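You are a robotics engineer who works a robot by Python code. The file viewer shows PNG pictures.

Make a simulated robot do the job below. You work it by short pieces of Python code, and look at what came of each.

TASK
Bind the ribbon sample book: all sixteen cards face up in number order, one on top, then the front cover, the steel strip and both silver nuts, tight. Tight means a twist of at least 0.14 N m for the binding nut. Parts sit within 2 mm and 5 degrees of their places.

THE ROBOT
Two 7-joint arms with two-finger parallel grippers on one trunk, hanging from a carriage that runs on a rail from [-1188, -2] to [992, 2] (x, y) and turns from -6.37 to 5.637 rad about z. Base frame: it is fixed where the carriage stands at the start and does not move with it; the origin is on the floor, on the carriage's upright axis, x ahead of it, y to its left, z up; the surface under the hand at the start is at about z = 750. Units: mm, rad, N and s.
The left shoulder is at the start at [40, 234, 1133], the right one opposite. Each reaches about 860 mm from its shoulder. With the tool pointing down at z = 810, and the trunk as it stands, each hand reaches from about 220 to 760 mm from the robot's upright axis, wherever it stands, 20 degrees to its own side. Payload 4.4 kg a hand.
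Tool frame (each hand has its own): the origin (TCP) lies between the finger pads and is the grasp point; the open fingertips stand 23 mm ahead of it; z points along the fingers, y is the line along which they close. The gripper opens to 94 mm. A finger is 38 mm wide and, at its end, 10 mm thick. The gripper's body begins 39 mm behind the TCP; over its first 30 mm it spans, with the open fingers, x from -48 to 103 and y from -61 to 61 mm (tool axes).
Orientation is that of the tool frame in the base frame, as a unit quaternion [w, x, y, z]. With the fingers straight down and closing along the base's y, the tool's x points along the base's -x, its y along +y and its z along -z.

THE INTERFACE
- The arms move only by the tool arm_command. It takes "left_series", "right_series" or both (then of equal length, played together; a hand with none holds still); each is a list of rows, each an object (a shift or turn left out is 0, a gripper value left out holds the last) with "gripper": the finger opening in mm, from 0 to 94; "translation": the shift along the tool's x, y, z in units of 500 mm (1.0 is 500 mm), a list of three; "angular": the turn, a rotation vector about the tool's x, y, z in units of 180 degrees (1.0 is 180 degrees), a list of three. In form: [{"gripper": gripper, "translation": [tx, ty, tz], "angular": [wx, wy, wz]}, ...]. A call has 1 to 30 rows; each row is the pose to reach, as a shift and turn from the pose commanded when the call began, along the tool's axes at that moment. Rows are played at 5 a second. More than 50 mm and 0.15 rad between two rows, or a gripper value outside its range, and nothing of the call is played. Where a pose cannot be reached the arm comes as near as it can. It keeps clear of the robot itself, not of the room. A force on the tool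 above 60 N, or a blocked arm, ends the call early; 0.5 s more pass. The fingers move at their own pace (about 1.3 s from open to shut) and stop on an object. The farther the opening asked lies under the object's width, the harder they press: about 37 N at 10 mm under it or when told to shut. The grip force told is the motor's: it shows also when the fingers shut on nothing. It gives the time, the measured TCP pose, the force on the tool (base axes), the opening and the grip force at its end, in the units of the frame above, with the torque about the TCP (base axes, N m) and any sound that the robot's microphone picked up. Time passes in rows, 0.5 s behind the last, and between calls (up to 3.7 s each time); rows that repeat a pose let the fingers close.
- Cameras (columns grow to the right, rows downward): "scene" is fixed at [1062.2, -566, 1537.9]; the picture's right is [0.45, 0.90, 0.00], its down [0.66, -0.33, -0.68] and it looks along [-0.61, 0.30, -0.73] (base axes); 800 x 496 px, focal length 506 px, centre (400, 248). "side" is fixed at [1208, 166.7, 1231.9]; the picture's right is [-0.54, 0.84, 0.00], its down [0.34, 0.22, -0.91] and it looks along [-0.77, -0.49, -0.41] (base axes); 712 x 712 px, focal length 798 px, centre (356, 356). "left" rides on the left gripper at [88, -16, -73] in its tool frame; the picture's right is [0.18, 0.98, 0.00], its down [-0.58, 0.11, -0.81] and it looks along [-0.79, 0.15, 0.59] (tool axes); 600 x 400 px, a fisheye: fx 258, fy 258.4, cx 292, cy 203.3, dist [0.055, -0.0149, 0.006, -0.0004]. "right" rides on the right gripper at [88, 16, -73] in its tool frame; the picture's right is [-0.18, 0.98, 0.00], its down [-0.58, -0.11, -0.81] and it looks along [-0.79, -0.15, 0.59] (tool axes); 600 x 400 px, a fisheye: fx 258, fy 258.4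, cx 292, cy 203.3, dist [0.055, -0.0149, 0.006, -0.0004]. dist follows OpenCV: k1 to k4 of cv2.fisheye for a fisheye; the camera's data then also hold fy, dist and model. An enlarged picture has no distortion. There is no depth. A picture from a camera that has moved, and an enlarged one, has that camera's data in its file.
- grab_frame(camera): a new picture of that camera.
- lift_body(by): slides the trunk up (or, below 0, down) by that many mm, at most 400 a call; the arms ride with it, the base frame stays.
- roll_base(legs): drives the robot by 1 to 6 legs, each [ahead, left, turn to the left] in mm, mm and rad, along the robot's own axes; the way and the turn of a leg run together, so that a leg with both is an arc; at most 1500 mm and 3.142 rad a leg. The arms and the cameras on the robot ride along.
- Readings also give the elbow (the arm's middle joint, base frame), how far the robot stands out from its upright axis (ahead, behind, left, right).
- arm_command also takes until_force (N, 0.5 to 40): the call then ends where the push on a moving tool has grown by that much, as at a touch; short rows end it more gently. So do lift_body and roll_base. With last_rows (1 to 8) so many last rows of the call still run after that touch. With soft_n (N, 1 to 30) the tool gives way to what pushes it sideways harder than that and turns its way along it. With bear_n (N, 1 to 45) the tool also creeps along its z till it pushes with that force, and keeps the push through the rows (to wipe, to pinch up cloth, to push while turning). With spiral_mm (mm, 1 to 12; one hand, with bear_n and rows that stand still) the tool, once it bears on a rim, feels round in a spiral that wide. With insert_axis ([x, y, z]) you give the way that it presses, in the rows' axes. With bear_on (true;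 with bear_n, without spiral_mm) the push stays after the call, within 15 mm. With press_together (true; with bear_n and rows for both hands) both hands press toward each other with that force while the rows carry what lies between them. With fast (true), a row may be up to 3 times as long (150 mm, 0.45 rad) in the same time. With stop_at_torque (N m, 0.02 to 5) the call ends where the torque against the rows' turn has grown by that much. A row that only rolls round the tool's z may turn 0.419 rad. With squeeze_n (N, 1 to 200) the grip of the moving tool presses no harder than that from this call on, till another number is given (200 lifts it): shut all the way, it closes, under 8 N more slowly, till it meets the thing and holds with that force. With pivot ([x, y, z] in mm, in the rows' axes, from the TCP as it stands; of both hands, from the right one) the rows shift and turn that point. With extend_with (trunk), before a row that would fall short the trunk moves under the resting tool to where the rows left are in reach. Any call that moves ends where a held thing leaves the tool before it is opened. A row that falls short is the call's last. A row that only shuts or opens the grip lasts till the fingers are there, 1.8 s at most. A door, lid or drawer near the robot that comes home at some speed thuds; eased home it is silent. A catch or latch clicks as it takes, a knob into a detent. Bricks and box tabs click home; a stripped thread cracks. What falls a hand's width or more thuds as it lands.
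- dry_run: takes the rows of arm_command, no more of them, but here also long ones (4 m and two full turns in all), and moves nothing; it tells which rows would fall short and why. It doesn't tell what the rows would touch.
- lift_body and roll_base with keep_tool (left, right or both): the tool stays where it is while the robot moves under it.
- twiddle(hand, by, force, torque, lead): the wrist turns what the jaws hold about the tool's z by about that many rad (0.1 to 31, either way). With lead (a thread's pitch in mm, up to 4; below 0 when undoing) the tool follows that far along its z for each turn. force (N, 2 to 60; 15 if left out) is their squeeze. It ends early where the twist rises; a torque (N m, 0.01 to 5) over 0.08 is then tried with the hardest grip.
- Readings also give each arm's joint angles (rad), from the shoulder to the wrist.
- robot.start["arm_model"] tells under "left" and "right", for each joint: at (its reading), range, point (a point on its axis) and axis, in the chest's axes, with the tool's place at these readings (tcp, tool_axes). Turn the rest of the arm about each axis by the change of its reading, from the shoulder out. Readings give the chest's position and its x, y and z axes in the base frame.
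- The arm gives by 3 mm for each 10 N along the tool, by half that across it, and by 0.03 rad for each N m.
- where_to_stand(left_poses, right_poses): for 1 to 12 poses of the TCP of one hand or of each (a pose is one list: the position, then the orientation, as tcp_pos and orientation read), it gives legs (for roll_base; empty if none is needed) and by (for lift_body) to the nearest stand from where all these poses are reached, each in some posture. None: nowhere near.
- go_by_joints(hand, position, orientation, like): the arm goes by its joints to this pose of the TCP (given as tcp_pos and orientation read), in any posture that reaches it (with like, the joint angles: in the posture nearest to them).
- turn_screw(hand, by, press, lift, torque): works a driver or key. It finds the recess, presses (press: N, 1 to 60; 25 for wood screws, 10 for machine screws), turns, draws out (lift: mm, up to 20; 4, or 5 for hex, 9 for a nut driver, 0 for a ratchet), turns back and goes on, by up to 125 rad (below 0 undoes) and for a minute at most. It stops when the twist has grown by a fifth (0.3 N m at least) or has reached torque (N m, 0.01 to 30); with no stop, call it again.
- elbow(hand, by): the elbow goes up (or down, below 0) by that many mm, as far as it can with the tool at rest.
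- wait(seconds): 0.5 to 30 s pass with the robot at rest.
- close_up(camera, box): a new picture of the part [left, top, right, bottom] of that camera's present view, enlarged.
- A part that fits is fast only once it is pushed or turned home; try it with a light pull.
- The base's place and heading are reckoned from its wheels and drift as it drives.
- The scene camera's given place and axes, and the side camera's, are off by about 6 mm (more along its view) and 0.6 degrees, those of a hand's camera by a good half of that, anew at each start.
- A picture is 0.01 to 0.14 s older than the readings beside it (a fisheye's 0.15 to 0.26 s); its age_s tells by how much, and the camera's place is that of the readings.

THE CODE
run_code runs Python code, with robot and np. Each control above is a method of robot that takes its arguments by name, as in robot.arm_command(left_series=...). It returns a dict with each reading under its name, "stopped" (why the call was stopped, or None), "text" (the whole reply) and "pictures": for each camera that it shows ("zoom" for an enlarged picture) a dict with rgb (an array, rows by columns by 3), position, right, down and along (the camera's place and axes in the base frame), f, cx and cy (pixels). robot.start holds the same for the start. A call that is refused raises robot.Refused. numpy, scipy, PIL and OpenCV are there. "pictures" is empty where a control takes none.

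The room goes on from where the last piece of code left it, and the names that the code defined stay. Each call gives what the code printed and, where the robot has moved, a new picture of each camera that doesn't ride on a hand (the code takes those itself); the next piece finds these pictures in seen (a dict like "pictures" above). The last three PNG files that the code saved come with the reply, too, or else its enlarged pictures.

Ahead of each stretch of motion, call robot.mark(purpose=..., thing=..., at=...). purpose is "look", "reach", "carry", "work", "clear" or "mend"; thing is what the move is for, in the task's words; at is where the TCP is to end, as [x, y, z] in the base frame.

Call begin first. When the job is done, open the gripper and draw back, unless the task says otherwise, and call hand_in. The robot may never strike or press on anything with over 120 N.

Request:
begin()

```text
The code runs in /workdir/runs/start0.
clock: 0.0
left_tcp_pos: [379.6, -15.7, 993.2]
left_orientation: [0.0, 0.0, 1.0, 0.0]
left_wrist_force: [-1.0, -0.3, 0.2]
left_wrist_torque: [-0.02, 0.04, -0.03]
left_gripper_width: 93.6
left_gripper_force: 0.0
left_joint angles: [1.237, 0.206, -1.162, 2.04, 1.41, -2.009, 1.73]
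left_elbow: [394.6, 282.2, 1023.5]
right_tcp_pos: [339.6, -379.3, 1000.4]
right_orientation: [0.0, 0.0, 1.0, -0.001]
right_wrist_force: [0.2, 0.8, -0.4]
right_wrist_torque: [0.0, 0.01, 0.03]
right_gripper_width: 94.0
right_gripper_force: 0.1
right_joint angles: [0.504, 1.295, -0.267, 2.339, 1.567, -1.92, 0.871]
right_elbow: [117.0, -591.7, 1054.1]
trunk travel left (down, up): [-270.0, 500.0]
robot x, y, heading: [-1.0, -4.2, -0.002]
stands out: [466.0, 94.0, 357.0, 673.0]
chest position: [-0.1, 0.4, 1133.3]
chest axes: [[1.0, 0.0, 0.0], [0.0, 1.0, 0.0], [0.0, 0.0, 1.0]]
at 0 s; pictures: scene, side
```

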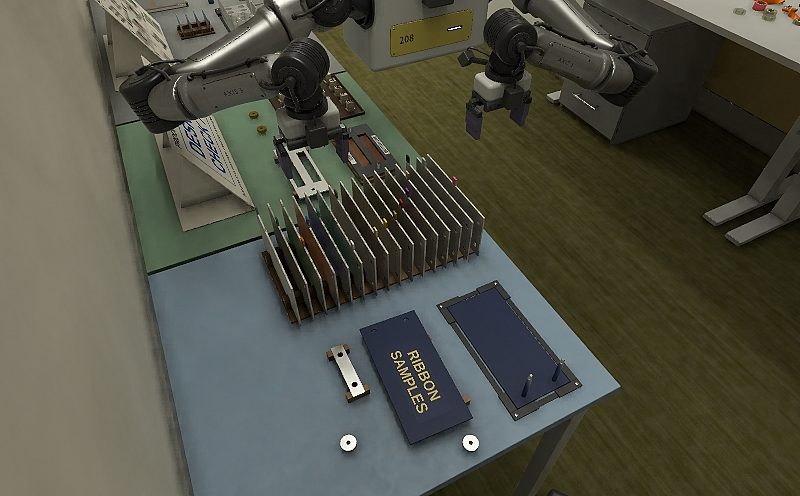

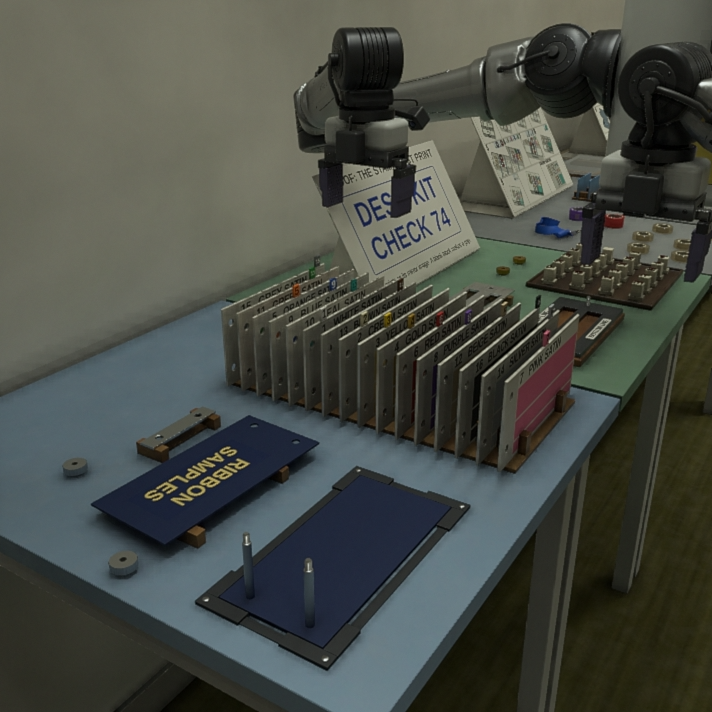

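```python
import numpy as np, cv2, json
from PIL import Image
print(robot.start.keys())
for k,v in robot.start.items():
    if k not in('pictures','text'): print(k, v)
for c,p in robot.start['pictures'].items():
    print(c,{k:(v if k!='rgb' else v.shape) for k,v in p.items()})
def save(p,name):
    Image.fromarray(p['rgb']).save(name)
def zoom(cam,box,name=None):
    r=robot.close_up(camera=cam,box=box)
    p=r['pictures']['zoom']
    if name: save(p,name)
    return p
z1=zoom('scene',[250,130,500,330],'z1.png')
z2=zoom('side',[210,240,410,440],'z2.png')
z3=zoom('side',[390,270,600,480],'z3.png')
print({k:(v if k!='rgb' else v.shape) for k,v in z1.items()})
```

```text
dict_keys(['stopped', 'text', 'clock', 'left_tcp_pos', 'left_orientation', 'left_wrist_force', 'left_wrist_torque', 'left_gripper_width', 'left_gripper_force', 'left_joint angles', 'left_elbow', 'right_tcp_pos', 'right_orientation', 'right_wrist_force', 'right_wrist_torque', 'right_gripper_width', 'right_gripper_force', 'right_joint angles', 'right_elbow', 'trunk travel left (down, up)', 'robot x, y, heading', 'stands out', 'chest position', 'chest axes', 'pictures', 'arm_model'])
stopped None
clock 0.0
left_tcp_pos [379.6, -15.7, 993.2]
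left_orientation [0.0, 0.0, 1.0, 0.0]
left_wrist_force [-1.0, -0.3, 0.2]
left_wrist_torque [-0.02, 0.04, -0.03]
left_gripper_width 93.6
left_gripper_force 0.0
left_joint angles [1.237, 0.206, -1.162, 2.04, 1.41, -2.009, 1.73]
left_elbow [394.6, 282.2, 1023.5]
right_tcp_pos [339.6, -379.3, 1000.4]
right_orientation [0.0, 0.0, 1.0, -0.001]
right_wrist_force [0.2, 0.8, -0.4]
right_wrist_torque [0.0, 0.01, 0.03]
right_gripper_width 94.0
right_gripper_force 0.1
right_joint angles [0.504, 1.295, -0.267, 2.339, 1.567, -1.92, 0.871]
right_elbow [117.0, -591.7, 1054.1]
trunk travel left (down, up) [-270.0, 500.0]
robot x, y, heading [-1.0, -4.2, -0.002]
stands out [466.0, 94.0, 357.0, 673.0]
chest position [-0.1, 0.4, 1133.3]
chest axes [[1.0, 0.0, 0.0], [0.0, 1.0, 0.0], [0.0, 0.0, 1.0]]
arm_model {'left': {'at': [1.23726, 0.20612, -1.16309, 2.03994, 1.41092, -2.00887, 1.73014], 'range': [[-1.15192, 2.96706], [-0.40143, 2.56563], [-2.56563, 2.56563], [0.03491, 2.51327], [-2.86234, 2.86234], [-2.00713, 2.00713], [-3.00197, 3.00197]], 'point': [[40.0, 161.4, 0.0], [40.0, 234.3, 0.0], [143.9, 257.4, -36.0], [396.0, 282.9, -110.2], [411.1, 182.8, -70.5], [379.3, -15.1, 23.4], [379.3, -15.1, -31.6]], 'axis': [[0.0, -1.0, 0.0], [0.3273, 0.0, 0.9449], [-0.9249, -0.2047, 0.3204], [-0.2237, -0.3882, -0.894], [0.144, 0.894, -0.4242], [-0.9873, 0.159, 0.0], [-0.0001, 0.0, 1.0]], 'slides': [False, False, False, False, False, False, False], 'tcp': [379.3, -15.1, -138.6], 'tool_axes': [[-1.0, 0.0003, -0.0001], [0.0003, 1.0, 0.0], [0.0001, 0.0, -1.0]]}, 'right': {'at': [0.5044, 1.29521, -0.26686, 2.33874, 1.56765, -1.91951, 0.87162], 'range': [[-1.15192, 2.96706], [-0.40143, 2.56563], [-2.56563, 2.56563], [0.03491, 2.51327], [-2.86234, 2.86234], [-2.00713, 2.00713], [-3.00197, 3.00197]], 'point':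 [[40.0, -161.4, 0.0], [40.0, -234.4, 0.0], [54.8, -342.5, -26.8], [119.5, -592.5, -81.6], [206.4, -537.6, -46.1], [340.2, -378.2, 29.4], [340.2, -378.2, -25.6]], 'axis': [[0.0, -1.0, 0.0], [-0.8755, 0.0, -0.4833], [0.1315, -0.9622, -0.2383], [-0.2177, -0.2626, 0.94], [0.6043, 0.72, 0.3411], [0.7657, -0.6432, 0.001], [0.0004, -0.0011, -1.0]], 'slides': [False, False, False, False, False, False, False], 'tcp': [340.2, -378.4, -132.6], 'tool_axes': [[-1.0, -0.0006, -0.0004], [-0.0006, 1.0, -0.0011], [0.0004, -0.0011, -1.0]]}}
scene {'position': array([1062.2, -566. , 1537.9]), 'right': array([0.4451, 0.8955, 0.    ]), 'down': array([ 0.6559, -0.326 , -0.6809]), 'along': array([-0.6097,  0.303 , -0.7324]), 'f': 506.4, 'cx': 400.0, 'cy': 248.0, 'age_s': 0.081, 'rgb': (496, 800, 3)}
right {'position': array([ 251.5, -361.5, 1072.1]), 'right': array([ 0.1831,  0.9831, -0.0014]), 'down': array([ 0.5812, -0.107 ,  0.8067]), 'along': array([ 0.7928, -0.1485, -0.591 ]), 'f': 258.0, 'cx': 292.0, 'cy': 203.3, 'fy': 258.4, 'dist': array([ 0.055 , -0.0149,  0.006 , -0.0004]), 'model': 'fisheye', 'age_s': 0.178, 'rgb': (400, 600, 3)}
left {'position': array([ 293. ,  -30.2, 1066.1]), 'right': array([-0.1842,  0.9829,  0.0013]), 'down': array([0.5822, 0.1081, 0.8058]), 'along': array([ 0.7919,  0.1492, -0.5922]), 'f': 258.0, 'cx': 292.0, 'cy': 203.3, 'fy': 258.4, 'dist': array([ 0.055 , -0.0149,  0.006 , -0.0004]), 'model': 'fisheye', 'age_s': 0.168, 'rgb': (400, 600, 3)}
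side {'position': array([1208. ,  166.7, 1231.9]), 'right': array([-0.5413,  0.8408,  0.    ]), 'down': array([ 0.3443,  0.2217, -0.9123]), 'along': array([-0.7671, -0.4939, -0.4095]), 'f': 798.0, 'cx': 356.0, 'cy': 356.0, 'age_s': 0.106, 'rgb': (712, 712, 3)}
{'position': array([1062.2, -566. , 1537.9]), 'right': array([0.4451, 0.8955, 0.    ]), 'down': array([ 0.6559, -0.326 , -0.6809]), 'along': array([-0.6097,  0.303 , -0.7324]), 'f': 1255.8, 'cx': 462.0, 'cy': 292.6, 'age_s': 0.081, 'rgb': (496, 800, 3)}
at 0 s; pictures: z1.png, z2.png, z3.png
```

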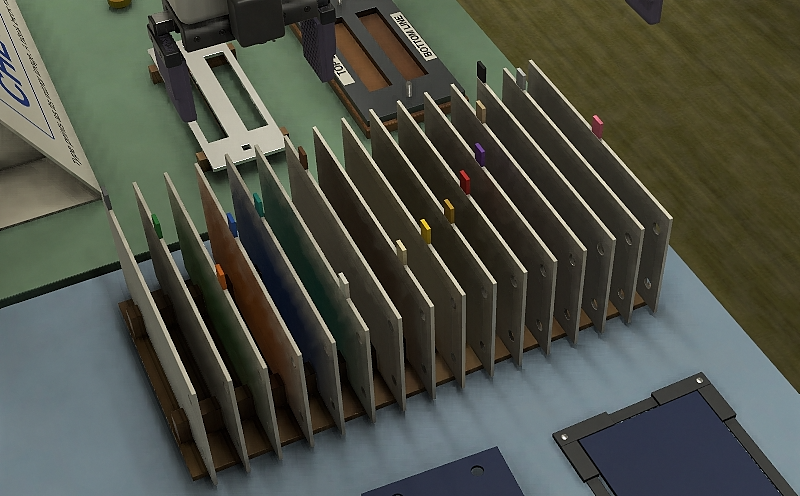

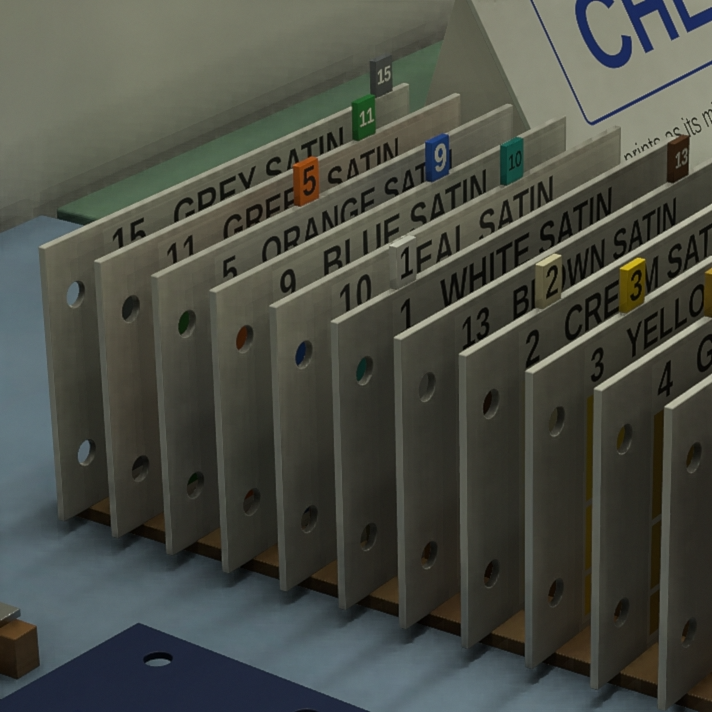

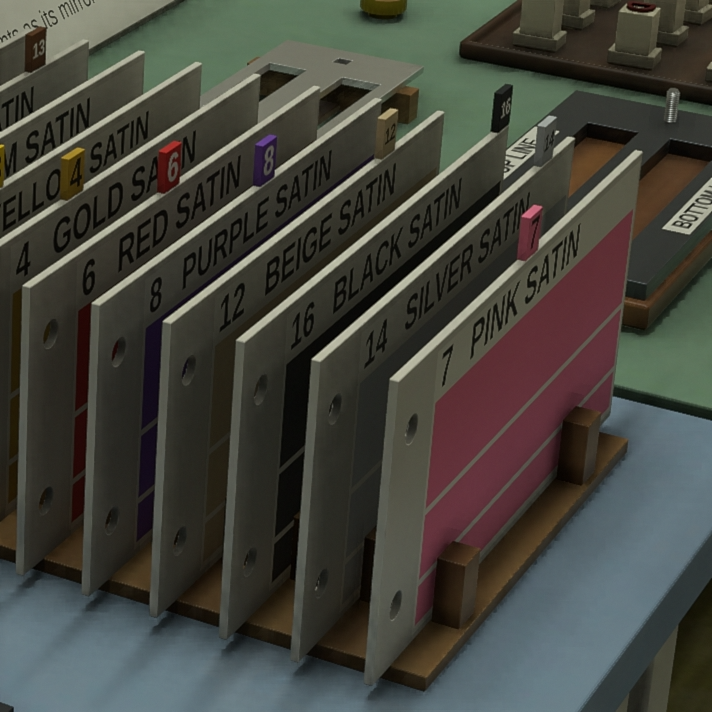

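```python
z4=zoom('side',[180,450,480,690],'z4.png')
z5=zoom('side',[40,390,330,600],'z5.png')
z6=zoom('scene',[310,270,600,470],'z6.png')
```

```text
at 0 s; pictures: z4.png, z5.png, z6.png
```

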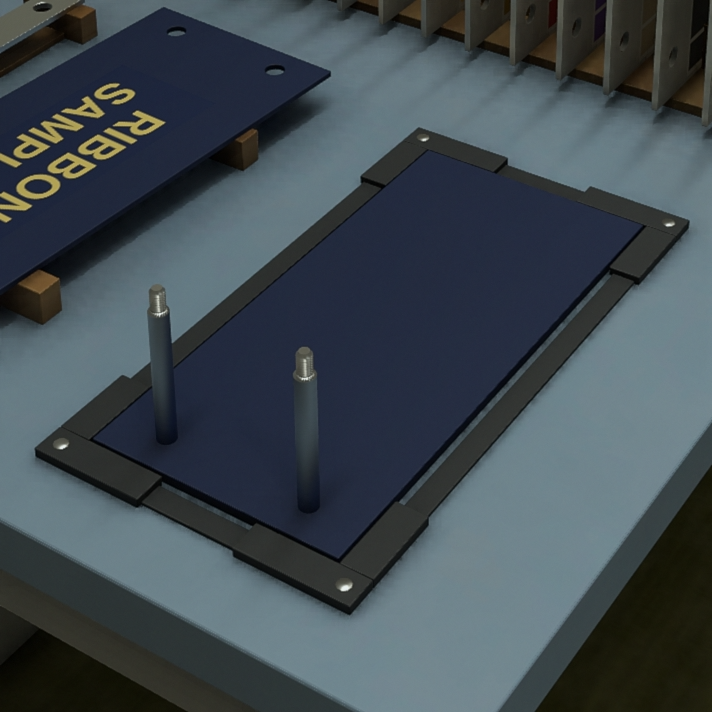

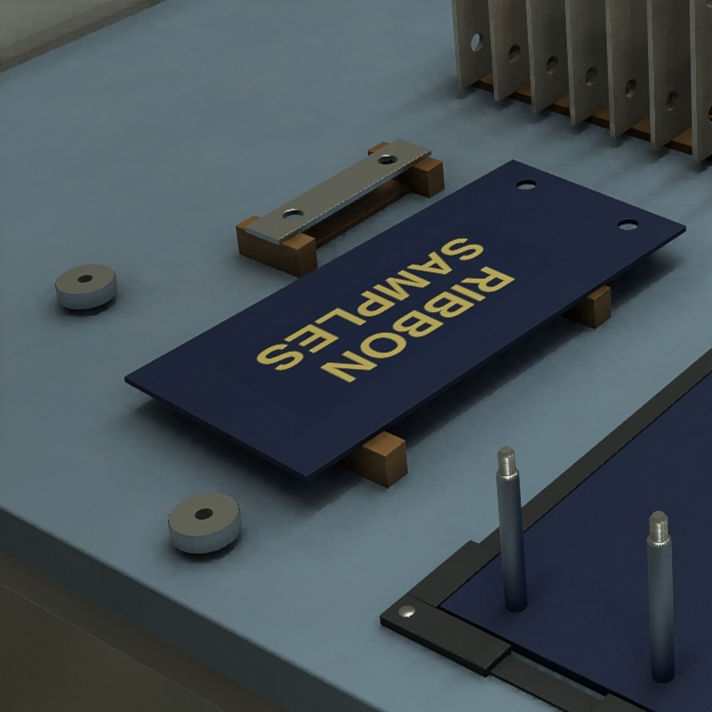

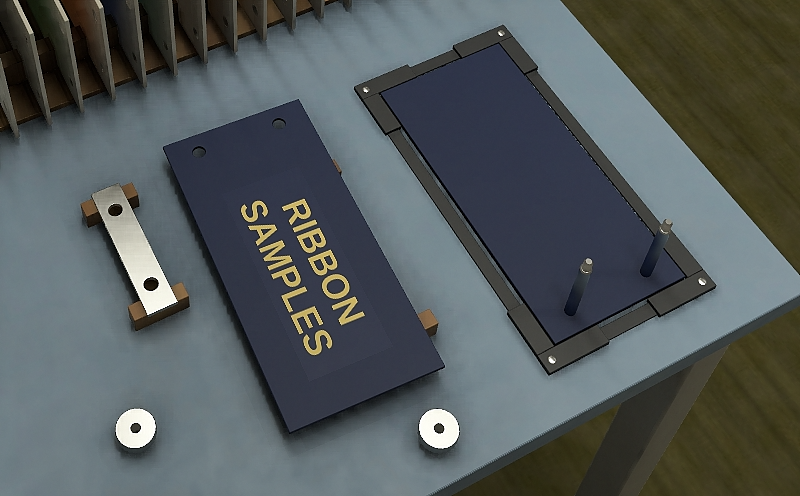

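```python
L0=robot.grab_frame(camera='left')['pictures']['left']; save(L0,'l0.png')
R0=robot.grab_frame(camera='right')['pictures']['right']; save(R0,'r0.png')
```

```text
at 0 s; pictures: l0.png, r0.png
```

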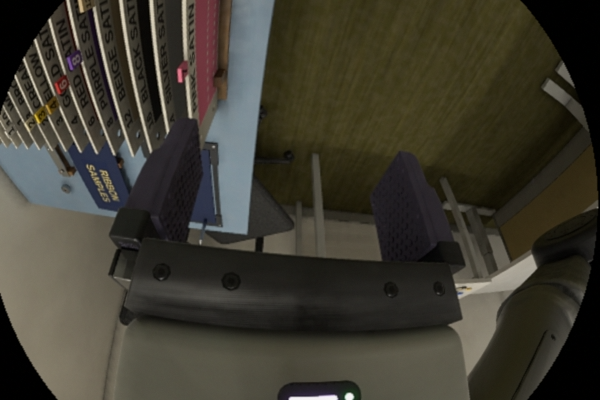

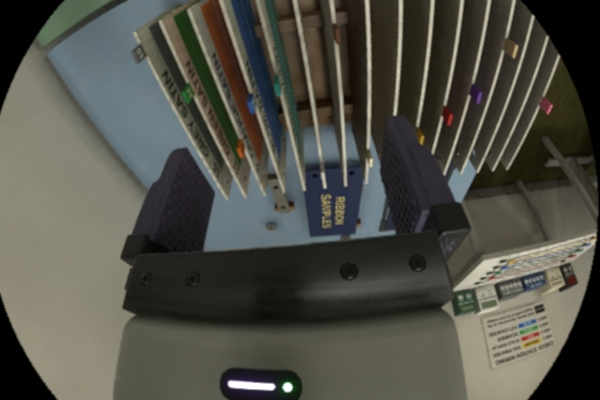

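```python
np.set_printoptions(precision=2,suppress=True,linewidth=160)
def ray(p,u,v):
    if p.get('model')=='fisheye':
        K=np.array([[p['f'],0,p['cx']],[0,p['fy'],p['cy']],[0,0,1]])
        xd=(u-p['cx'])/p['f']; yd=(v-p['cy'])/p['fy']; td=np.hypot(xd,yd); k=p['dist']; t=td
        for _ in range(20):
            t=td/(1+k[0]*t**2+k[1]*t**4+k[2]*t**6+k[3]*t**8)
        s=np.sin(t)/max(td,1e-9)
        d=xd*s*p['right']+yd*s*p['down']+np.cos(t)*p['along']
    else:
        d=(u-p['cx'])/p['f']*p['right']+(v-p['cy'])/p.get('fy',p['f'])*p['down']+p['along']
    return np.array(p['position'],float),d/np.linalg.norm(d)
def proj(p,X):
    X=np.atleast_2d(X)-p['position']
    x,y,z=X@p['right'],X@p['down'],X@p['along']
    if p.get('model')=='fisheye':
        r=np.hypot(x,y); t=np.arctan2(r,z); k=p['dist']
        td=t*(1+k[0]*t**2+k[1]*t**4+k[2]*t**6+k[3]*t**8)
        return np.c_[p['cx']+p['f']*td*x/r,p['cy']+p['fy']*td*y/r]
    return np.c_[p['cx']+p['f']*x/z,p['cy']+p.get('fy',p['f'])*y/z]
def onz(p,u,v,z):
    o,d=ray(p,u,v); return o+d*(z-o[2])/d[2]
def tri(*obs):
    A=np.zeros((3,3));b=np.zeros(3);rs=[]
    for p,u,v in obs:
        o,d=ray(p,u,v); M=np.eye(3)-np.outer(d,d); A+=M;b+=M@o; rs.append((o,M))
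    X=np.linalg.solve(A,b)
    return X,np.array([np.linalg.norm(M@(X-o)) for o,M in rs])
pts={
'post1top':((z4,157,288),(z6,588,262)),
'post2top':((z4,304,351),(z6,668,221)),
'scr_a':((z4,61,443),(z6,552,360)),
'scr_b':((z4,345,585),(z6,702,282)),
'scr_c':((z4,668,224),(z6,501,33)),
'scr_d':((z4,424,138),(z6,366,90)),
'bc_a':((z4,92,439),(z6,556,344)),
'bc_b':((z4,340,556),(z6,686,276)),
'bc_c':((z4,645,224),(z6,496,44)),
'bc_d':((z4,428,150),(z6,382,94)),
'cov_h1':((z5,527,185),(z6,199,151)),
'cov_h2':((z5,627,224),(z6,279,124)),
'cov_a':((z5,514,160),(z6,163,146)),
'cov_b':((z5,686,228),(z6,299,99)),
'cov_c':((z5,308,475),(z6,444,366)),
'cov_d':((z5,125,378),(z6,290,431)),
'strip_h1':((z5,387,159),(z6,115,210)),
'strip_h2':((z5,293,213),(z6,151,284)),
'nut1':((z5,85,278),(z6,135,428)),
'nut2':((z5,204,514),(z6,439,428)),
'c15_front':((z2,41,247),(z1,192,392)),
'c15_back':((z2,408,85),(z1,104,193)),
'c7_front':((z3,394,378),(z1,671,218)),
'c7_back':((z3,640,152),(z1,529,61)),
}
for k,o in pts.items():
    X,e=tri(*o); print(k,X,e)
```

```text
post1top [ 799.63 -207.21  823.2 ] [2.26 2.26]
post2top [ 799.12 -143.47  823.22] [1.84 1.84]
scr_a [ 822.82 -237.74  756.88] [2.05 2.05]
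scr_b [ 821.8  -112.64  755.05] [2.19 2.19]
scr_c [ 577.95 -112.86  755.4 ] [2.72 2.72]
scr_d [ 578.82 -237.63  756.23] [3.19 3.19]
bc_a [ 815.27 -229.26  757.36] [1.85 1.85]
bc_b [ 813.78 -120.41  756.87] [2.38 2.38]
bc_c [ 584.12 -121.58  754.83] [3.77 3.77]
bc_d [ 588.58 -229.22  757.88] [3.18 3.18]
cov_h1 [ 582.62 -379.87  771.8 ] [2.56 2.56]
cov_h2 [ 587.16 -317.16  772.02] [2.91 2.91]
cov_a [ 566.71 -401.36  771.66] [2.79 2.79]
cov_b [ 573.37 -293.31  770.93] [2.57 2.57]
cov_c [ 799.64 -307.52  771.35] [2.35 2.35]
cov_d [ 793.96 -414.79  772.09] [1.58 1.58]
strip_h1 [ 601.49 -452.67  773.08] [2.78 2.78]
strip_h2 [ 664.85 -452.33  773.6 ] [2.76 2.76]
nut1 [ 746.95 -498.41  766.25] [2.21 2.21]
nut2 [ 830.78 -329.81  764.97] [1.71 1.71]
c15_front [ 503.07 -492.79  868.72] [2.5 2.5]
c15_back [ 277.44 -491.28  867.75] [4.13 4.13]
c7_front [ 501.43 -106.    867.27] [3.4 3.4]
c7_back [ 272.63 -106.25  865.37] [4.51 4.51]
at 0 s; pictures: none, as the robot has not moved
```

```python
za=zoom('side',[215,520,335,640],'za.png')
zb=zoom('side',[470,350,590,470],'zb.png')
zc=zoom('side',[290,20,450,230],'zc.png')
for nm,(u,v) in {'corner':(620,387),'edge1':(420,496),'edge2':(486,228)}.items():
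    print(nm,onz(robot.start['pictures']['scene'],u,v,751))
for nm,(u,v) in {'corner':(390,695),'edge1':(0,533),'edge2':(619,401)}.items():
    print(nm,onz(robot.start['pictures']['side'],u,v,751))
print(za['f'],zb['f'],zc['f'])
```

```text
corner [859.94 -50.22 751.  ]
edge1 [ 862.2  -434.06  751.  ]
edge2 [437.58 -44.06 751.  ]
corner [819.51 -52.85 751.  ]
edge1 [ 854.9  -477.66  751.  ]
edge2 [241.83 -46.44 751.  ]
4734.9 4734.9 2705.7
at 0 s; pictures: za.png, zb.png, zc.png
```

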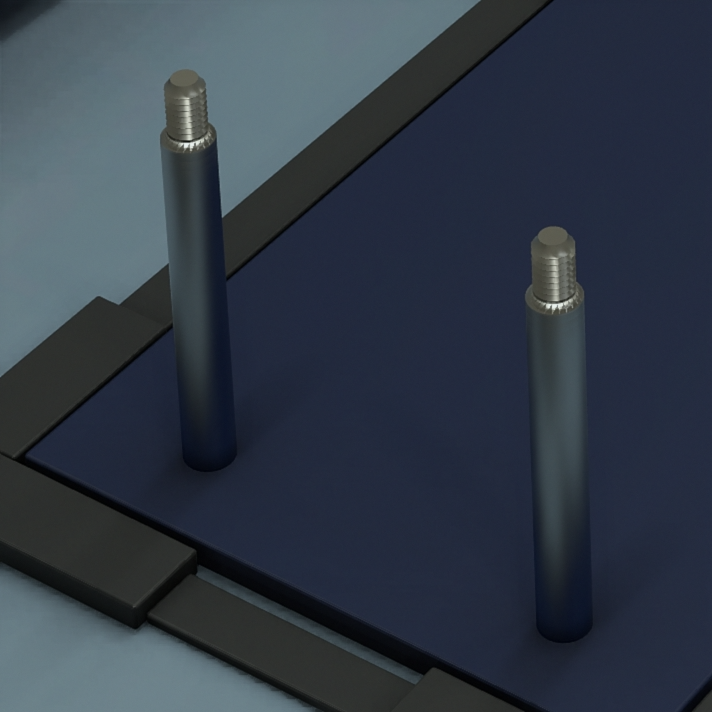

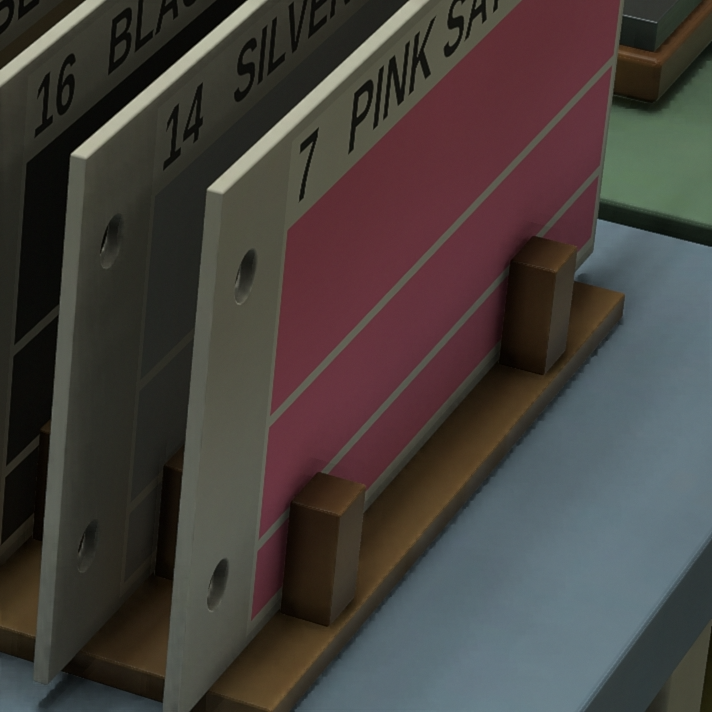

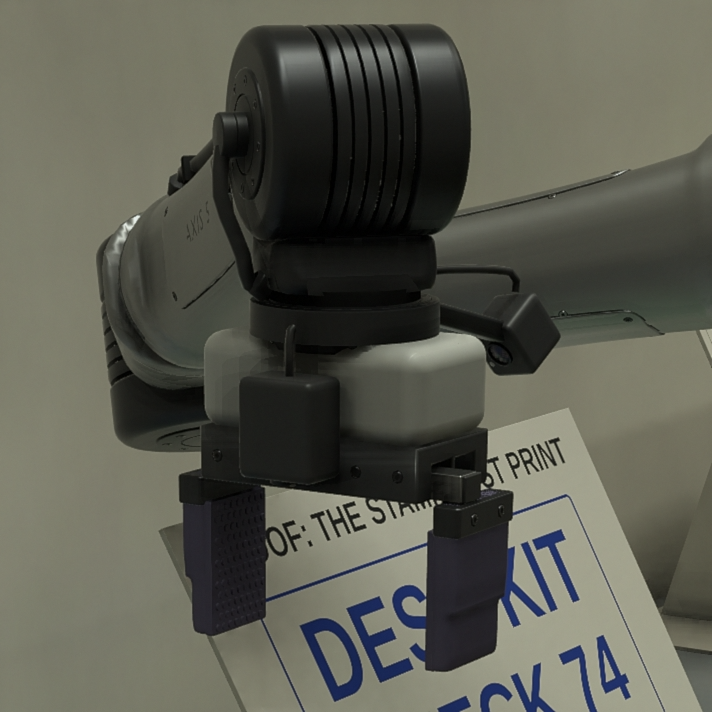

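```python
def onplane(p,u,v,n,c):
    o,d=ray(p,u,v); n=np.array(n,float); return o+d*(c-o@n)/(d@n)
def depth(p,X): return (np.array(X)-p['position'])@p['along']
X=np.array([799,-143.5,812.]); s=depth(za,X)/za['f']; print('mm/px',s,'shaft',(585-526)*s,'thread',(576-531)*s,'tip',(567-538)*s)
for u,v in[(553,236),(554,296),(564,621)]: print(onplane(za,u,v,[0.767,0.494,0],np.dot([0.767,0.494,0],X)))
# card 7
for nm,(u,v) in {'top':(221,195),'h1top':(249,250),'h1bot':(242,304),'h1l':(235,285),'h1r':(256,268),'h2top':(222,558),'h2bot':(214,611),'bot':(177,712),'peg':(320,472),'pegbot':(283,610)}.items():
    print(nm,onplane(zb,u,v,[0,1,0],-104.5))
print('thick',onplane(zb,207,191,[1,0,0],501.5),onplane(zb,221,195,[1,0,0],501.5))
print('c14',onplane(zb,71,154,[1,0,0],501.5),onplane(zb,85,158,[1,0,0],501.5),onplane(zb,34,679,[1,0,0],501.5),onplane(zb,48,684,[1,0,0],501.5))
# gripper, right
for nm,(u,v) in {'rail_l':(202,428),'rail_lb':(202,473),'rail_r':(420,448),'rail_rb':(420,503),'body_l':(205,360),'ftipL0':(194,630),'ftipL1':(213,636),'ftipR0':(426,669),'ftipR1':(445,672),'fbaseR':(433,506),'fbaseR1':(463,510),'stepR':(447,608)}.items():
    print(nm,onplane(zc,u,v,[1,0,0],339.6+19)-[339.6,-379.3,1000.4])
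zd=zoom('side',[570,150,712,292],'zd.png')
ze=zoom('scene',[440,30,570,150],'ze.png')
zf=zoom('side',[215,395,335,515],'zf.png')
```

```text
mm/px 0.13493436609009696 shaft 7.961127599315721 thread 6.072046474054363 tip 3.913096616612812
[ 798.21 -142.28  824.83]
[ 798.27 -142.37  814.83]
[ 798.26 -142.36  758.31]
top [ 496.5 -104.5  866.9]
h1top [ 480.37 -104.5   849.28]
h1bot [ 481.46 -104.5   838.87]
h1l [ 485.81 -104.5   844.58]
h1r [ 476.03 -104.5   843.8 ]
h2top [ 480.07 -104.5   785.46]
h2bot [ 481.76 -104.5   774.96]
bot [ 496.17 -104.5   760.68]
peg [ 431.27 -104.5   780.48]
pegbot [ 444.6  -104.5   756.34]
thick [ 501.5  -105.21  869.54] [ 501.5  -102.6   869.46]
c14 [ 501.5  -131.02  869.99] [ 501.5  -128.33  869.91] [ 501.5  -130.9   761.68] [ 501.5  -128.04  761.56]
rail_l [ 19.   -48.44  59.14]
rail_lb [ 19.   -48.77  42.44]
rail_r [19.   46.55 60.68]
rail_rb [19.   46.94 41.21]
body_l [ 19.   -46.6   84.06]
ftipL0 [ 19.   -53.74 -18.19]
ftipL1 [ 19.   -44.8  -19.37]
ftipR0 [ 19.    50.69 -19.15]
ftipR1 [ 19.    58.79 -19.15]
fbaseR [19.   52.38 40.71]
fbaseR1 [19.  64.8 40.6]
stepR [19.   59.07  4.58]
at 0 s; pictures: zd.png, ze.png, zf.png
```

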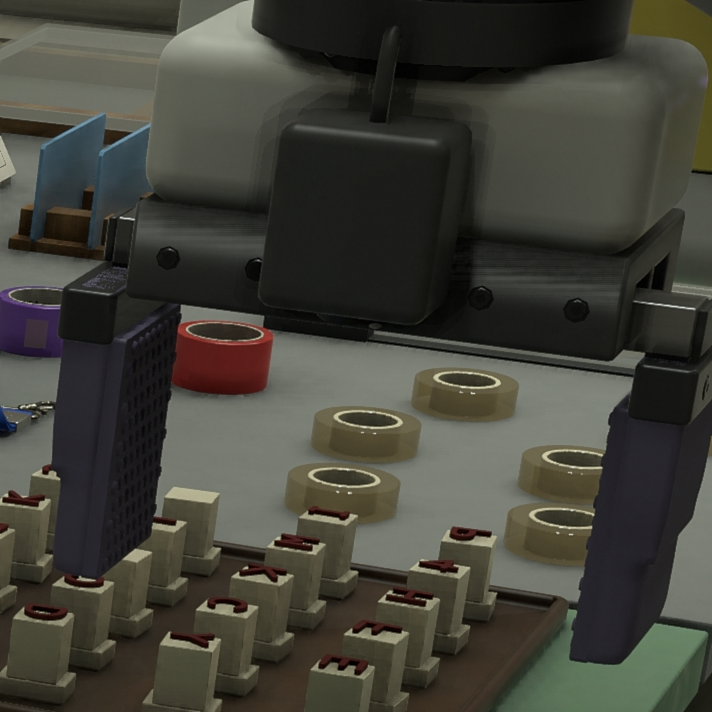

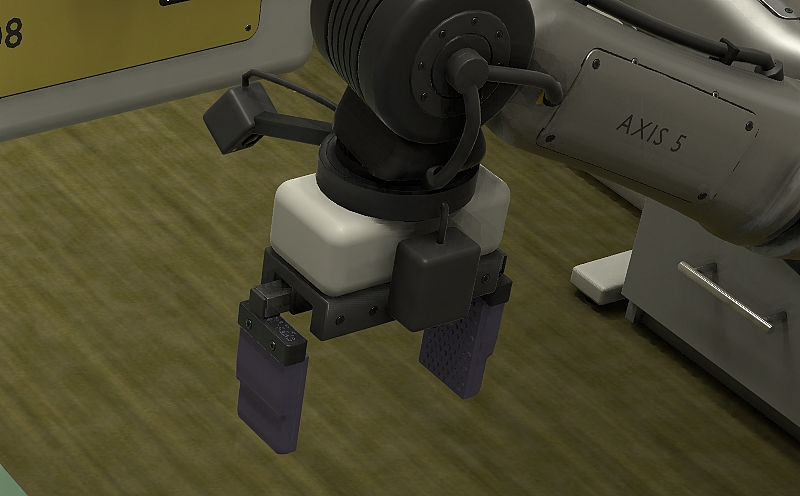

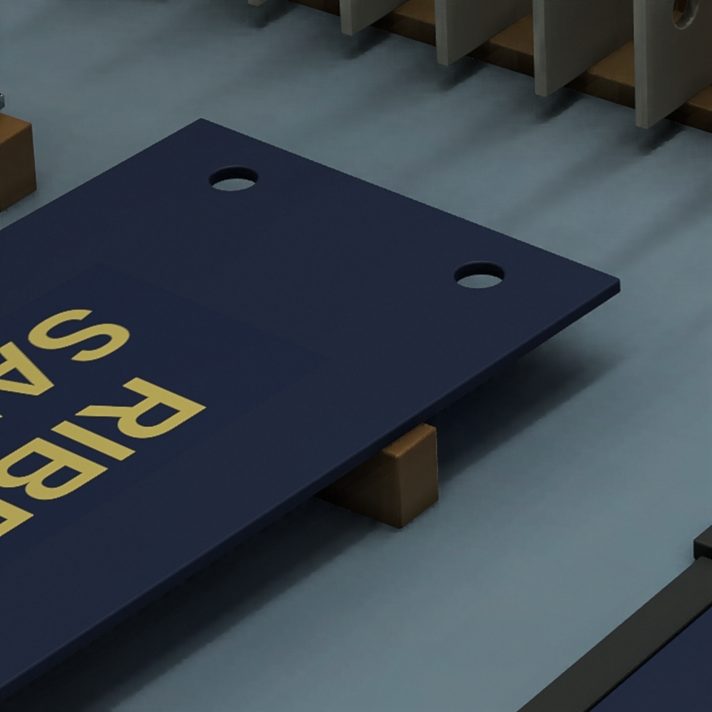

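```python
from scipy.spatial.transform import Rotation as Rot
from scipy.optimize import least_squares
S0=robot.start['pictures']['scene']; D0=robot.start['pictures']['side']
for nm,(u,v) in {'tb_back':(148,274),'tb_back2':(192,496),'green_back':(117,125),'sign_fl':(183,231),'sign_fr':(255,209)}.items():
    print(nm,onz(S0,u,v,751))
for nm,(u,v) in {'tb_back':(0,396),'tb_back2':(226,301),'sign_r':(480,248)}.items():
    print(nm,onz(D0,u,v,751))
AM=robot.start['arm_model']
def fk(hand,q,full=False):
    m=AM[hand]; R=np.eye(3); t=np.zeros(3); P=[];A=[]
    for i in range(7):
        a=np.array(m['axis'][i]);a/=np.linalg.norm(a); p=np.array(m['point'][i])
        P.append(R@p+t);A.append(R@a)
        Ri=Rot.from_rotvec(a*(q[i]-m['at'][i])).as_matrix()
        t=R@(p-Ri@p)+t; R=R@Ri
    pos=R@np.array(m['tcp'])+t; Rt=R@np.array(m['tool_axes']).T
    return (pos,Rt,np.array(P),np.array(A)) if full else (pos,Rt)
p,Rt,P,A=fk('right',AM['right']['at'],True); print(p,Rt,P)
print(np.linalg.norm(P[3]-P[1]),np.linalg.norm(P[5]-P[3]))
r=robot.dry_run(right_series=[{'translation':[-0.1,0,0.1],'angular':[0,0,0]}]); print(r)
Rp=np.array([[-1,0,0],[0,0,1],[0,1,0.]]).T
def quat(R):
    x,y,z,w=Rot.from_matrix(R).as_quat(); return [w,x,y,z]
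def qmat(q): return Rot.from_quat([q[1],q[2],q[3],q[0]]).as_matrix()
print(np.linalg.det(Rp))
r=robot.where_to_stand(right_poses=[[390,-492,865,0,0,1,0],[390,-105,865,0,0,1,0],[390,-234,990,0,0,1,0],[702,-215,810]+quat(Rp)]); print(r['text'])
zg=zoom('scene',[90,0,330,240],'zg.png')
zh=zoom('side',[280,0,712,330],'zh.png')
```

```text
tb_back [ 244.37 -729.42  751.  ]
tb_back2 [ 714.24 -731.72  751.  ]
green_back [-350.23 -730.13  751.  ]
sign_fl [ 150.08 -643.4   751.  ]
sign_fr [ 150.66 -483.03  751.  ]
tb_back [ 670.97 -739.56  751.  ]
tb_back2 [ 233.15 -729.77  751.  ]
sign_r [-301.47 -494.47  751.  ]
[ 340.2 -378.4 -132.6] [[-1. -0.  0.]
 [-0.  1. -0.]
 [-0. -0. -1.]] [[  40.  -161.4    0. ]
 [  40.  -234.4    0. ]
 [  54.8 -342.5  -26.8]
 [ 119.5 -592.5  -81.6]
 [ 206.4 -537.6  -46.1]
 [ 340.2 -378.2   29.4]
 [ 340.2 -378.2  -25.6]]
375.78507155021475 327.03819348816126
{'stopped': None, 'text': 'every row is in reach', 'every row is in reach': '', 'pictures': {}}
1.0
legs: [[73.3, 0.1, 0.0]]
by: -100.0
at 0 s; pictures: scene, side, zg.png, zh.png
```

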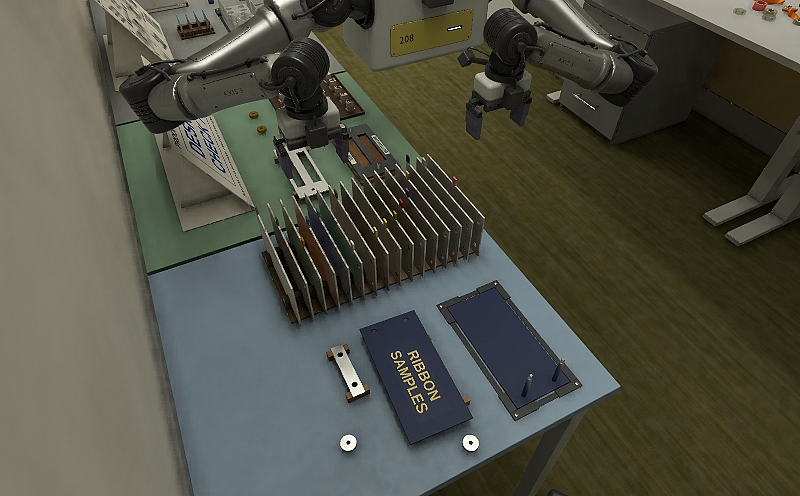

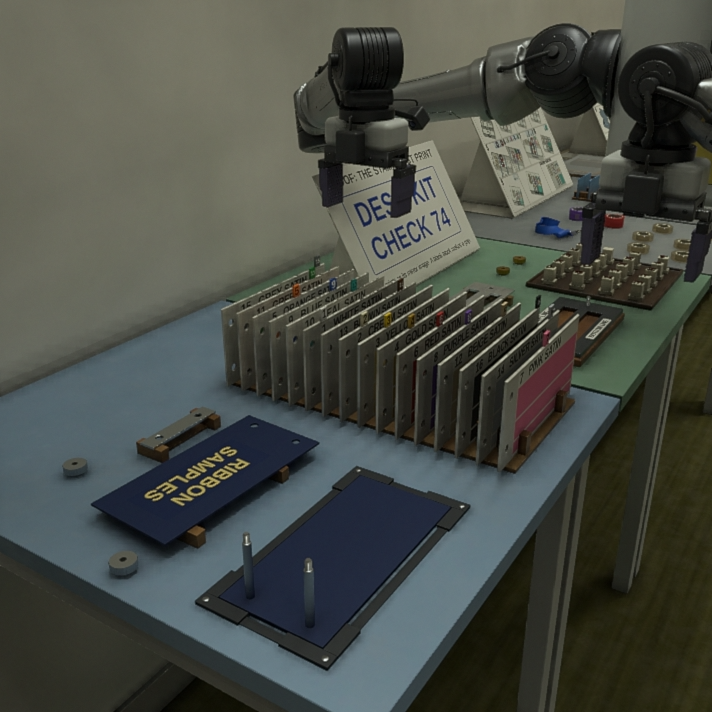

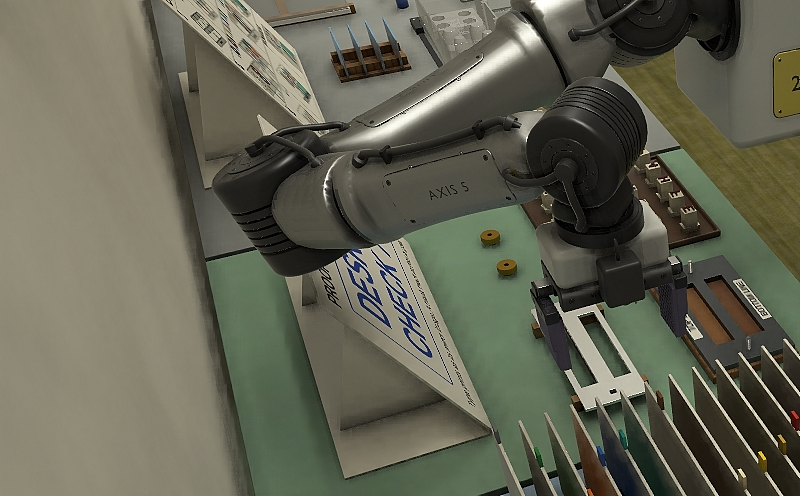

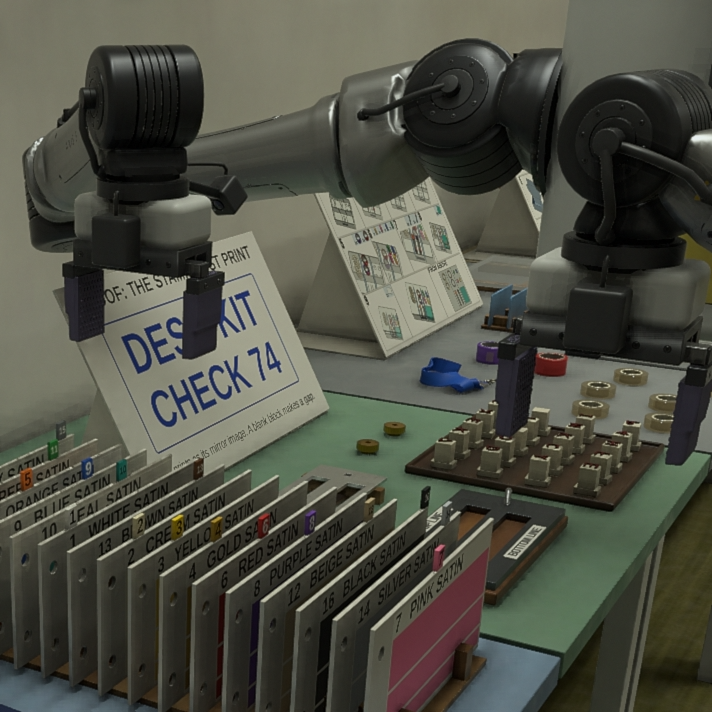

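```python
def Rx(a): return Rot.from_rotvec([a,0,0]).as_matrix()
def Ry(a): return Rot.from_rotvec([0,a,0]).as_matrix()
def Rz(a): return Rot.from_rotvec([0,0,a]).as_matrix()
D=np.deg2rad
Rdown=np.diag([-1.,1,-1])
def rod(a,t):
    K=np.array([[0,-a[2],a[1]],[a[2],0,-a[0]],[-a[1],a[0],0]]); return np.eye(3)+np.sin(t)*K+(1-np.cos(t))*K@K
_AX={h:[np.array(a)/np.linalg.norm(a) for a in AM[h]['axis']] for h in AM}
_PT={h:np.array(AM[h]['point']) for h in AM}
def fk(hand,q,full=False):
    m=AM[hand]; R=np.eye(3); t=np.zeros(3); P=[];A=[]
    for i in range(7):
        a=_AX[hand][i]; p=_PT[hand][i]
        P.append(R@p+t);A.append(R@a)
        Ri=rod(a,q[i]-m['at'][i]); t=R@(p-Ri@p)+t; R=R@Ri
    pos=R@np.array(m['tcp'])+t; Rt=R@np.array(m['tool_axes']).T
    return (pos,Rt,np.array(P),np.array(A)) if full else (pos,Rt)
def tochest(st,p,R):
    Rc=Rz(st[1]); c=np.array([st[0],0,st[2]]); return Rc.T@(np.array(p,float)-c),Rc.T@R
def ik(hand,p,R,q0,it=60,null=0.0):
    lo,hi=np.array(AM[hand]['range']).T; q=np.clip(np.array(q0,float),lo,hi)
    for k in range(it):
        pp,RR,P,A=fk(hand,q,True)
        e=np.r_[(p-pp)/300,Rot.from_matrix(R@RR.T).as_rotvec()]
        if np.linalg.norm(e)<2e-4 and (null==0 or k>10): break
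        J=np.vstack([np.cross(A,pp-P).T/300,A.T])
        free=np.ones(7,bool)
        for _ in range(3):
            Jf=J*free; Ji=Jf.T@np.linalg.inv(Jf@Jf.T+1e-3*np.eye(6)); dq=Ji@e
            if null:
                u=(2*q-lo-hi)/(hi-lo); dq+=(np.eye(7)-Ji@Jf)@(-null*u**7*free)
            bad=((q>=hi-1e-6)&(dq>0))|((q<=lo+1e-6)&(dq<0))
            if not (bad&free).any(): break
            free&=~bad
        n=np.abs(dq).max(); dq*=min(1,0.4/max(n,1e-9)); q=np.clip(q+dq,lo,hi)
    return q,np.linalg.norm(e)
def margin(hand,q):
    lo,hi=np.array(AM[hand]['range']).T; return np.minimum(q-lo,hi-q)
def track(hand,st,poses,q0,n=6,null=0.15,verbose=False):
    q=np.array(q0); out=[]; prev=None
    for (p,R) in poses:
        seq=[(p,R)] if prev is None else [(np.array(prev[0])*(1-s)+np.array(p)*s,Rot.from_rotvec(s*Rot.from_matrix(R@prev[1].T).as_rotvec()).as_matrix()@prev[1]) for s in np.linspace(0,1,n+1)[1:]]
        em=0;mm=9
        for pp,RR in seq:
            q,e=ik(hand,*tochest(st,pp,RR),q,null=null); em=max(em,e); mm=min(mm,margin(hand,q).min())
        P=fk(hand,q,True)[2]; el=Rz(st[1])@P[3]+[st[0],0,st[2]]
        out.append((q.copy(),em,mm,el)); prev=(p,R)
        if verbose: print(np.round(p),q,'err %.3f marg %.2f'%(em,mm),'elbow',np.round(el))
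    return out
Rflat=Rx(D(90))@Rdown
cyc=lambda y:[([388,y,990],Rdown),([388,y,865],Rdown),([388,y,990],Rdown),([560,(y-215)/2,950],Rx(D(55))@Rdown),([702,-215,850],Rflat),([702,-215,808],Rflat),([702,-260,820],Rflat),([560,(y-215)/2,950],Rx(D(55))@Rdown)]
import time; t0=time.time()
res=[]
for hd in (0,-0.3,-0.6,-0.9,-1.2,-1.57):
  for xc in (50,150,250,350,450,550,650,750):
    for zc in (1083,1183,1283):
        st=(xc,hd,zc)
        sh=Rz(hd)@[40,-234.4,0]+[xc,0,zc]
        d1=np.linalg.norm(sh-[702,-377,808]); d2=min(np.linalg.norm(sh-[388,y,z]) for y in(-492,-400,-300,-200,-105) for z in (1027,1100,1152))
        if d1>680 or d2<235: continue
        o=track('right',st,cyc(-492)+cyc(-105),AM['right']['at'],n=3)
        res.append((st,max(x[1] for x in o),min(x[2] for x in o),min(x[3][1] for x in o),min(x[3][2] for x in o),d1,d2))
for r in res: print(r[0],np.array(r[1:]))
print(time.time()-t0)
```

```text
(550, 0, 1283) [   0.22    0.   -604.52 1038.95  508.43  243.2 ]
(650, 0, 1083) [   1.01    0.   -610.08  935.24  310.01  304.43]
(650, 0, 1183) [   0.23    0.   -599.6   990.08  401.38  305.53]
(650, 0, 1283) [   1.12    0.   -452.72 1139.47  496.09  330.98]
(750, 0, 1083) [   0.3     0.   -610.06  941.38  322.03  403.83]
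(750, 0, 1183) [   1.16    0.   -457.14 1139.53  410.74  404.66]
(750, 0, 1283) [   1.26    0.   -452.72 1197.62  503.69  424.2 ]
(150, -0.3, 1083) [   0.      0.06 -610.55  843.66  659.95  271.95]
(650, -0.3, 1183) [   0.77    0.   -583.3   987.92  409.24  235.74]
(650, -0.3, 1283) [   0.18    0.   -606.95 1031.71  502.47  267.91]
(750, -0.3, 1083) [   0.78    0.   -594.57  989.9   309.62  333.3 ]
(750, -0.3, 1183) [   0.83    0.   -588.36 1046.62  401.08  334.31]
(750, -0.3, 1283) [   0.02    0.   -578.32 1070.78  495.85  357.72]
(250, -0.6, 1083) [   0.05    0.   -585.85  826.58  636.79  238.49]
(750, -0.6, 1083) [   0.52    0.   -566.81  978.63  322.75  263.7 ]
(750, -0.6, 1183) [   0.5     0.   -536.52 1011.22  411.3   264.97]
(750, -0.6, 1283) [   0.12    0.   -581.31 1038.51  504.15  293.95]
(750, -0.9, 1283) [   0.21    0.   -428.04 1001.17  527.14  242.9 ]
(350, -1.2, 1083) [   0.11    0.   -489.37  868.36  670.56  243.18]
36.5866379737854
at 0 s; pictures: none, as the robot has not moved
```

```python
def cyc(y,g,gx=360):
    Rg=Ry(-g)@Rdown; Rf=Ry(D(8))@Rx(D(87))@Rg; Rm=Rx(D(45))@Rg
    return [([gx,y,910],Rg),([gx,y,863],Rg),([gx+10,y,900],Rg),([gx+150,y,990],Rg),([gx+260,(y-224)/2,950],Rm),([gx+314,-224,860],Rf),([gx+314,-224,824],Rf),([gx+290,-265,830],Rf),([gx+250,(y-265)/2,930],Rm),([gx+100,y,940],Rg)]
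for g in (0,D(12)):
  for st in [(150,0,1233),(180,0,1233),(180,0,1283),(220,0,1283),(200,0,1320),(250,0,1320),(240,-0.25,1283),(280,-0.25,1320)]:
    o=track('right',st,cyc(-492,g)+cyc(-234,g)+cyc(-105,g),AM['right']['at'],n=2)
    mm=np.min([margin('right',x[0]) for x in o],0)
    print(round(g,2),st,'err %.3f'%max(x[1] for x in o),mm,'elbow ymin %.0f zmin %.0f'%(min(x[3][1] for x in o),min(x[3][2] for x in o)))
RAW={'scene':S0,'side':D0}
def zoomat(cam,X,k=6):
    p=RAW[cam]; u,v=proj(p,X)[0]; H,W=p['rgb'].shape[:2]; w,h=W/k,H/k
    l=float(np.clip(u-w/2,0,W-w)); t=float(np.clip(v-h/2,0,H-h))
    q=robot.close_up(camera=cam,box=[l,t,l+w,t+h])['pictures']['zoom']; q['cam']=cam; return q
def patch(p,uv,half=40,mag=3,label='',marks=None):
    u,v=int(round(uv[0])),int(round(uv[1]))
    im=cv2.copyMakeBorder(p['rgb'],half+200,half+200,half+200,half+200,cv2.BORDER_CONSTANT)
    c=im[v+200:v+200+2*half,u+200:u+200+2*half].astype(np.float32)
    c=np.clip((c/ max(np.percentile(c,99.5),30))**0.8*255,0,255).astype(np.uint8)
    c=cv2.resize(c,None,fx=mag,fy=mag,interpolation=cv2.INTER_CUBIC)
    for m in (np.atleast_2d(uv) if marks is None else marks):
        x=int(round((m[0]-(u-half))*mag-0.5)); y=int(round((m[1]-(v-half))*mag-0.5))
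        if marks is None: cv2.drawMarker(c,(x,y),(255,0,0),cv2.MARKER_CROSS,9,1)
        else: cv2.circle(c,(x,y),1,(255,0,0),-1)
    cv2.putText(c,label,(2,12),0,0.45,(0,255,0),1)
    return c
def montage(ims,n,name):
    h=max(i.shape[0] for i in ims);w=max(i.shape[1] for i in ims)
    M=np.zeros((h*((len(ims)+n-1)//n),w*n,3),np.uint8)
    for k,i in enumerate(ims): M[k//n*h:k//n*h+i.shape[0],k%n*w:k%n*w+i.shape[1]]=i
    Image.fromarray(M).save(name)
FEAT={}
for k,o in pts.items():
    X,e=tri(*o); FEAT[k]={}
    for (p,u,v),cam in zip(o,('side','scene')):
        oo,d=ray(p,u+.5,v+.5); Xc=oo+d*((X-oo)@d)
        q=zoomat(cam,Xc); FEAT[k][cam]=(q,proj(q,Xc)[0])
montage([patch(*FEAT[k]['side'],half=40,mag=2,label=k) for k in FEAT],6,'m1.png')
montage([patch(*FEAT[k]['scene'],half=26,mag=3,label=k) for k in FEAT],6,'m2.png')
print(q['f'])
```

```text
0 (150, 0, 1233) err 0.141 [0.99 0.66 0.65 0.   0.45 0.27 0.96] elbow ymin -609 zmin 933
0 (180, 0, 1233) err 0.207 [0.95 0.61 0.58 0.   0.45 0.27 0.86] elbow ymin -606 zmin 924
0 (180, 0, 1283) err 0.084 [0.8  0.74 0.78 0.   0.46 0.23 1.12] elbow ymin -610 zmin 974
0 (220, 0, 1283) err 0.150 [0.31 0.7  0.59 0.   0.45 0.25 0.92] elbow ymin -609 zmin 964
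0 (200, 0, 1320) err 0.014 [0.68 0.8  0.94 0.   0.48 0.18 1.3 ] elbow ymin -610 zmin 1006
0 (250, 0, 1320) err 0.073 [0.27 0.78 0.8  0.   0.45 0.2  1.19] elbow ymin -610 zmin 995
0 (240, -0.25, 1283) err 0.086 [1.   0.7  0.61 0.   0.5  0.22 1.15] elbow ymin -606 zmin 970
0 (280, -0.25, 1320) err 0.041 [1.01 0.72 0.75 0.   0.5  0.15 1.31] elbow ymin -606 zmin 995
0.21 (150, 0, 1233) err 0.212 [0.46 0.63 0.53 0.   0.49 0.24 0.82] elbow ymin -606 zmin 915
0.21 (180, 0, 1233) err 0.273 [0.37 0.59 0.46 0.   0.49 0.24 0.69] elbow ymin -603 zmin 911
0.21 (180, 0, 1283) err 0.133 [0.36 0.73 0.64 0.   0.49 0.19 1.  ] elbow ymin -609 zmin 957
0.21 (220, 0, 1283) err 0.184 [0.3  0.68 0.56 0.   0.5  0.13 0.93] elbow ymin -608 zmin 953
0.21 (200, 0, 1320) err 0.046 [0.3  0.8  1.04 0.   0.5  0.13 1.42] elbow ymin -610 zmin 981
0.21 (250, 0, 1320) err 0.112 [0.25 0.12 0.72 0.   0.51 0.   1.32] elbow ymin -610 zmin 966
0.21 (240, -0.25, 1283) err 0.134 [1.03 0.72 0.51 0.   0.49 0.17 1.06] elbow ymin -605 zmin 952
0.21 (280, -0.25, 1320) err 0.066 [0.78 0.75 0.87 0.   0.49 0.13 1.31] elbow ymin -606 zmin 983
3036.6
at 0 s; pictures: m1.png, m2.png
```

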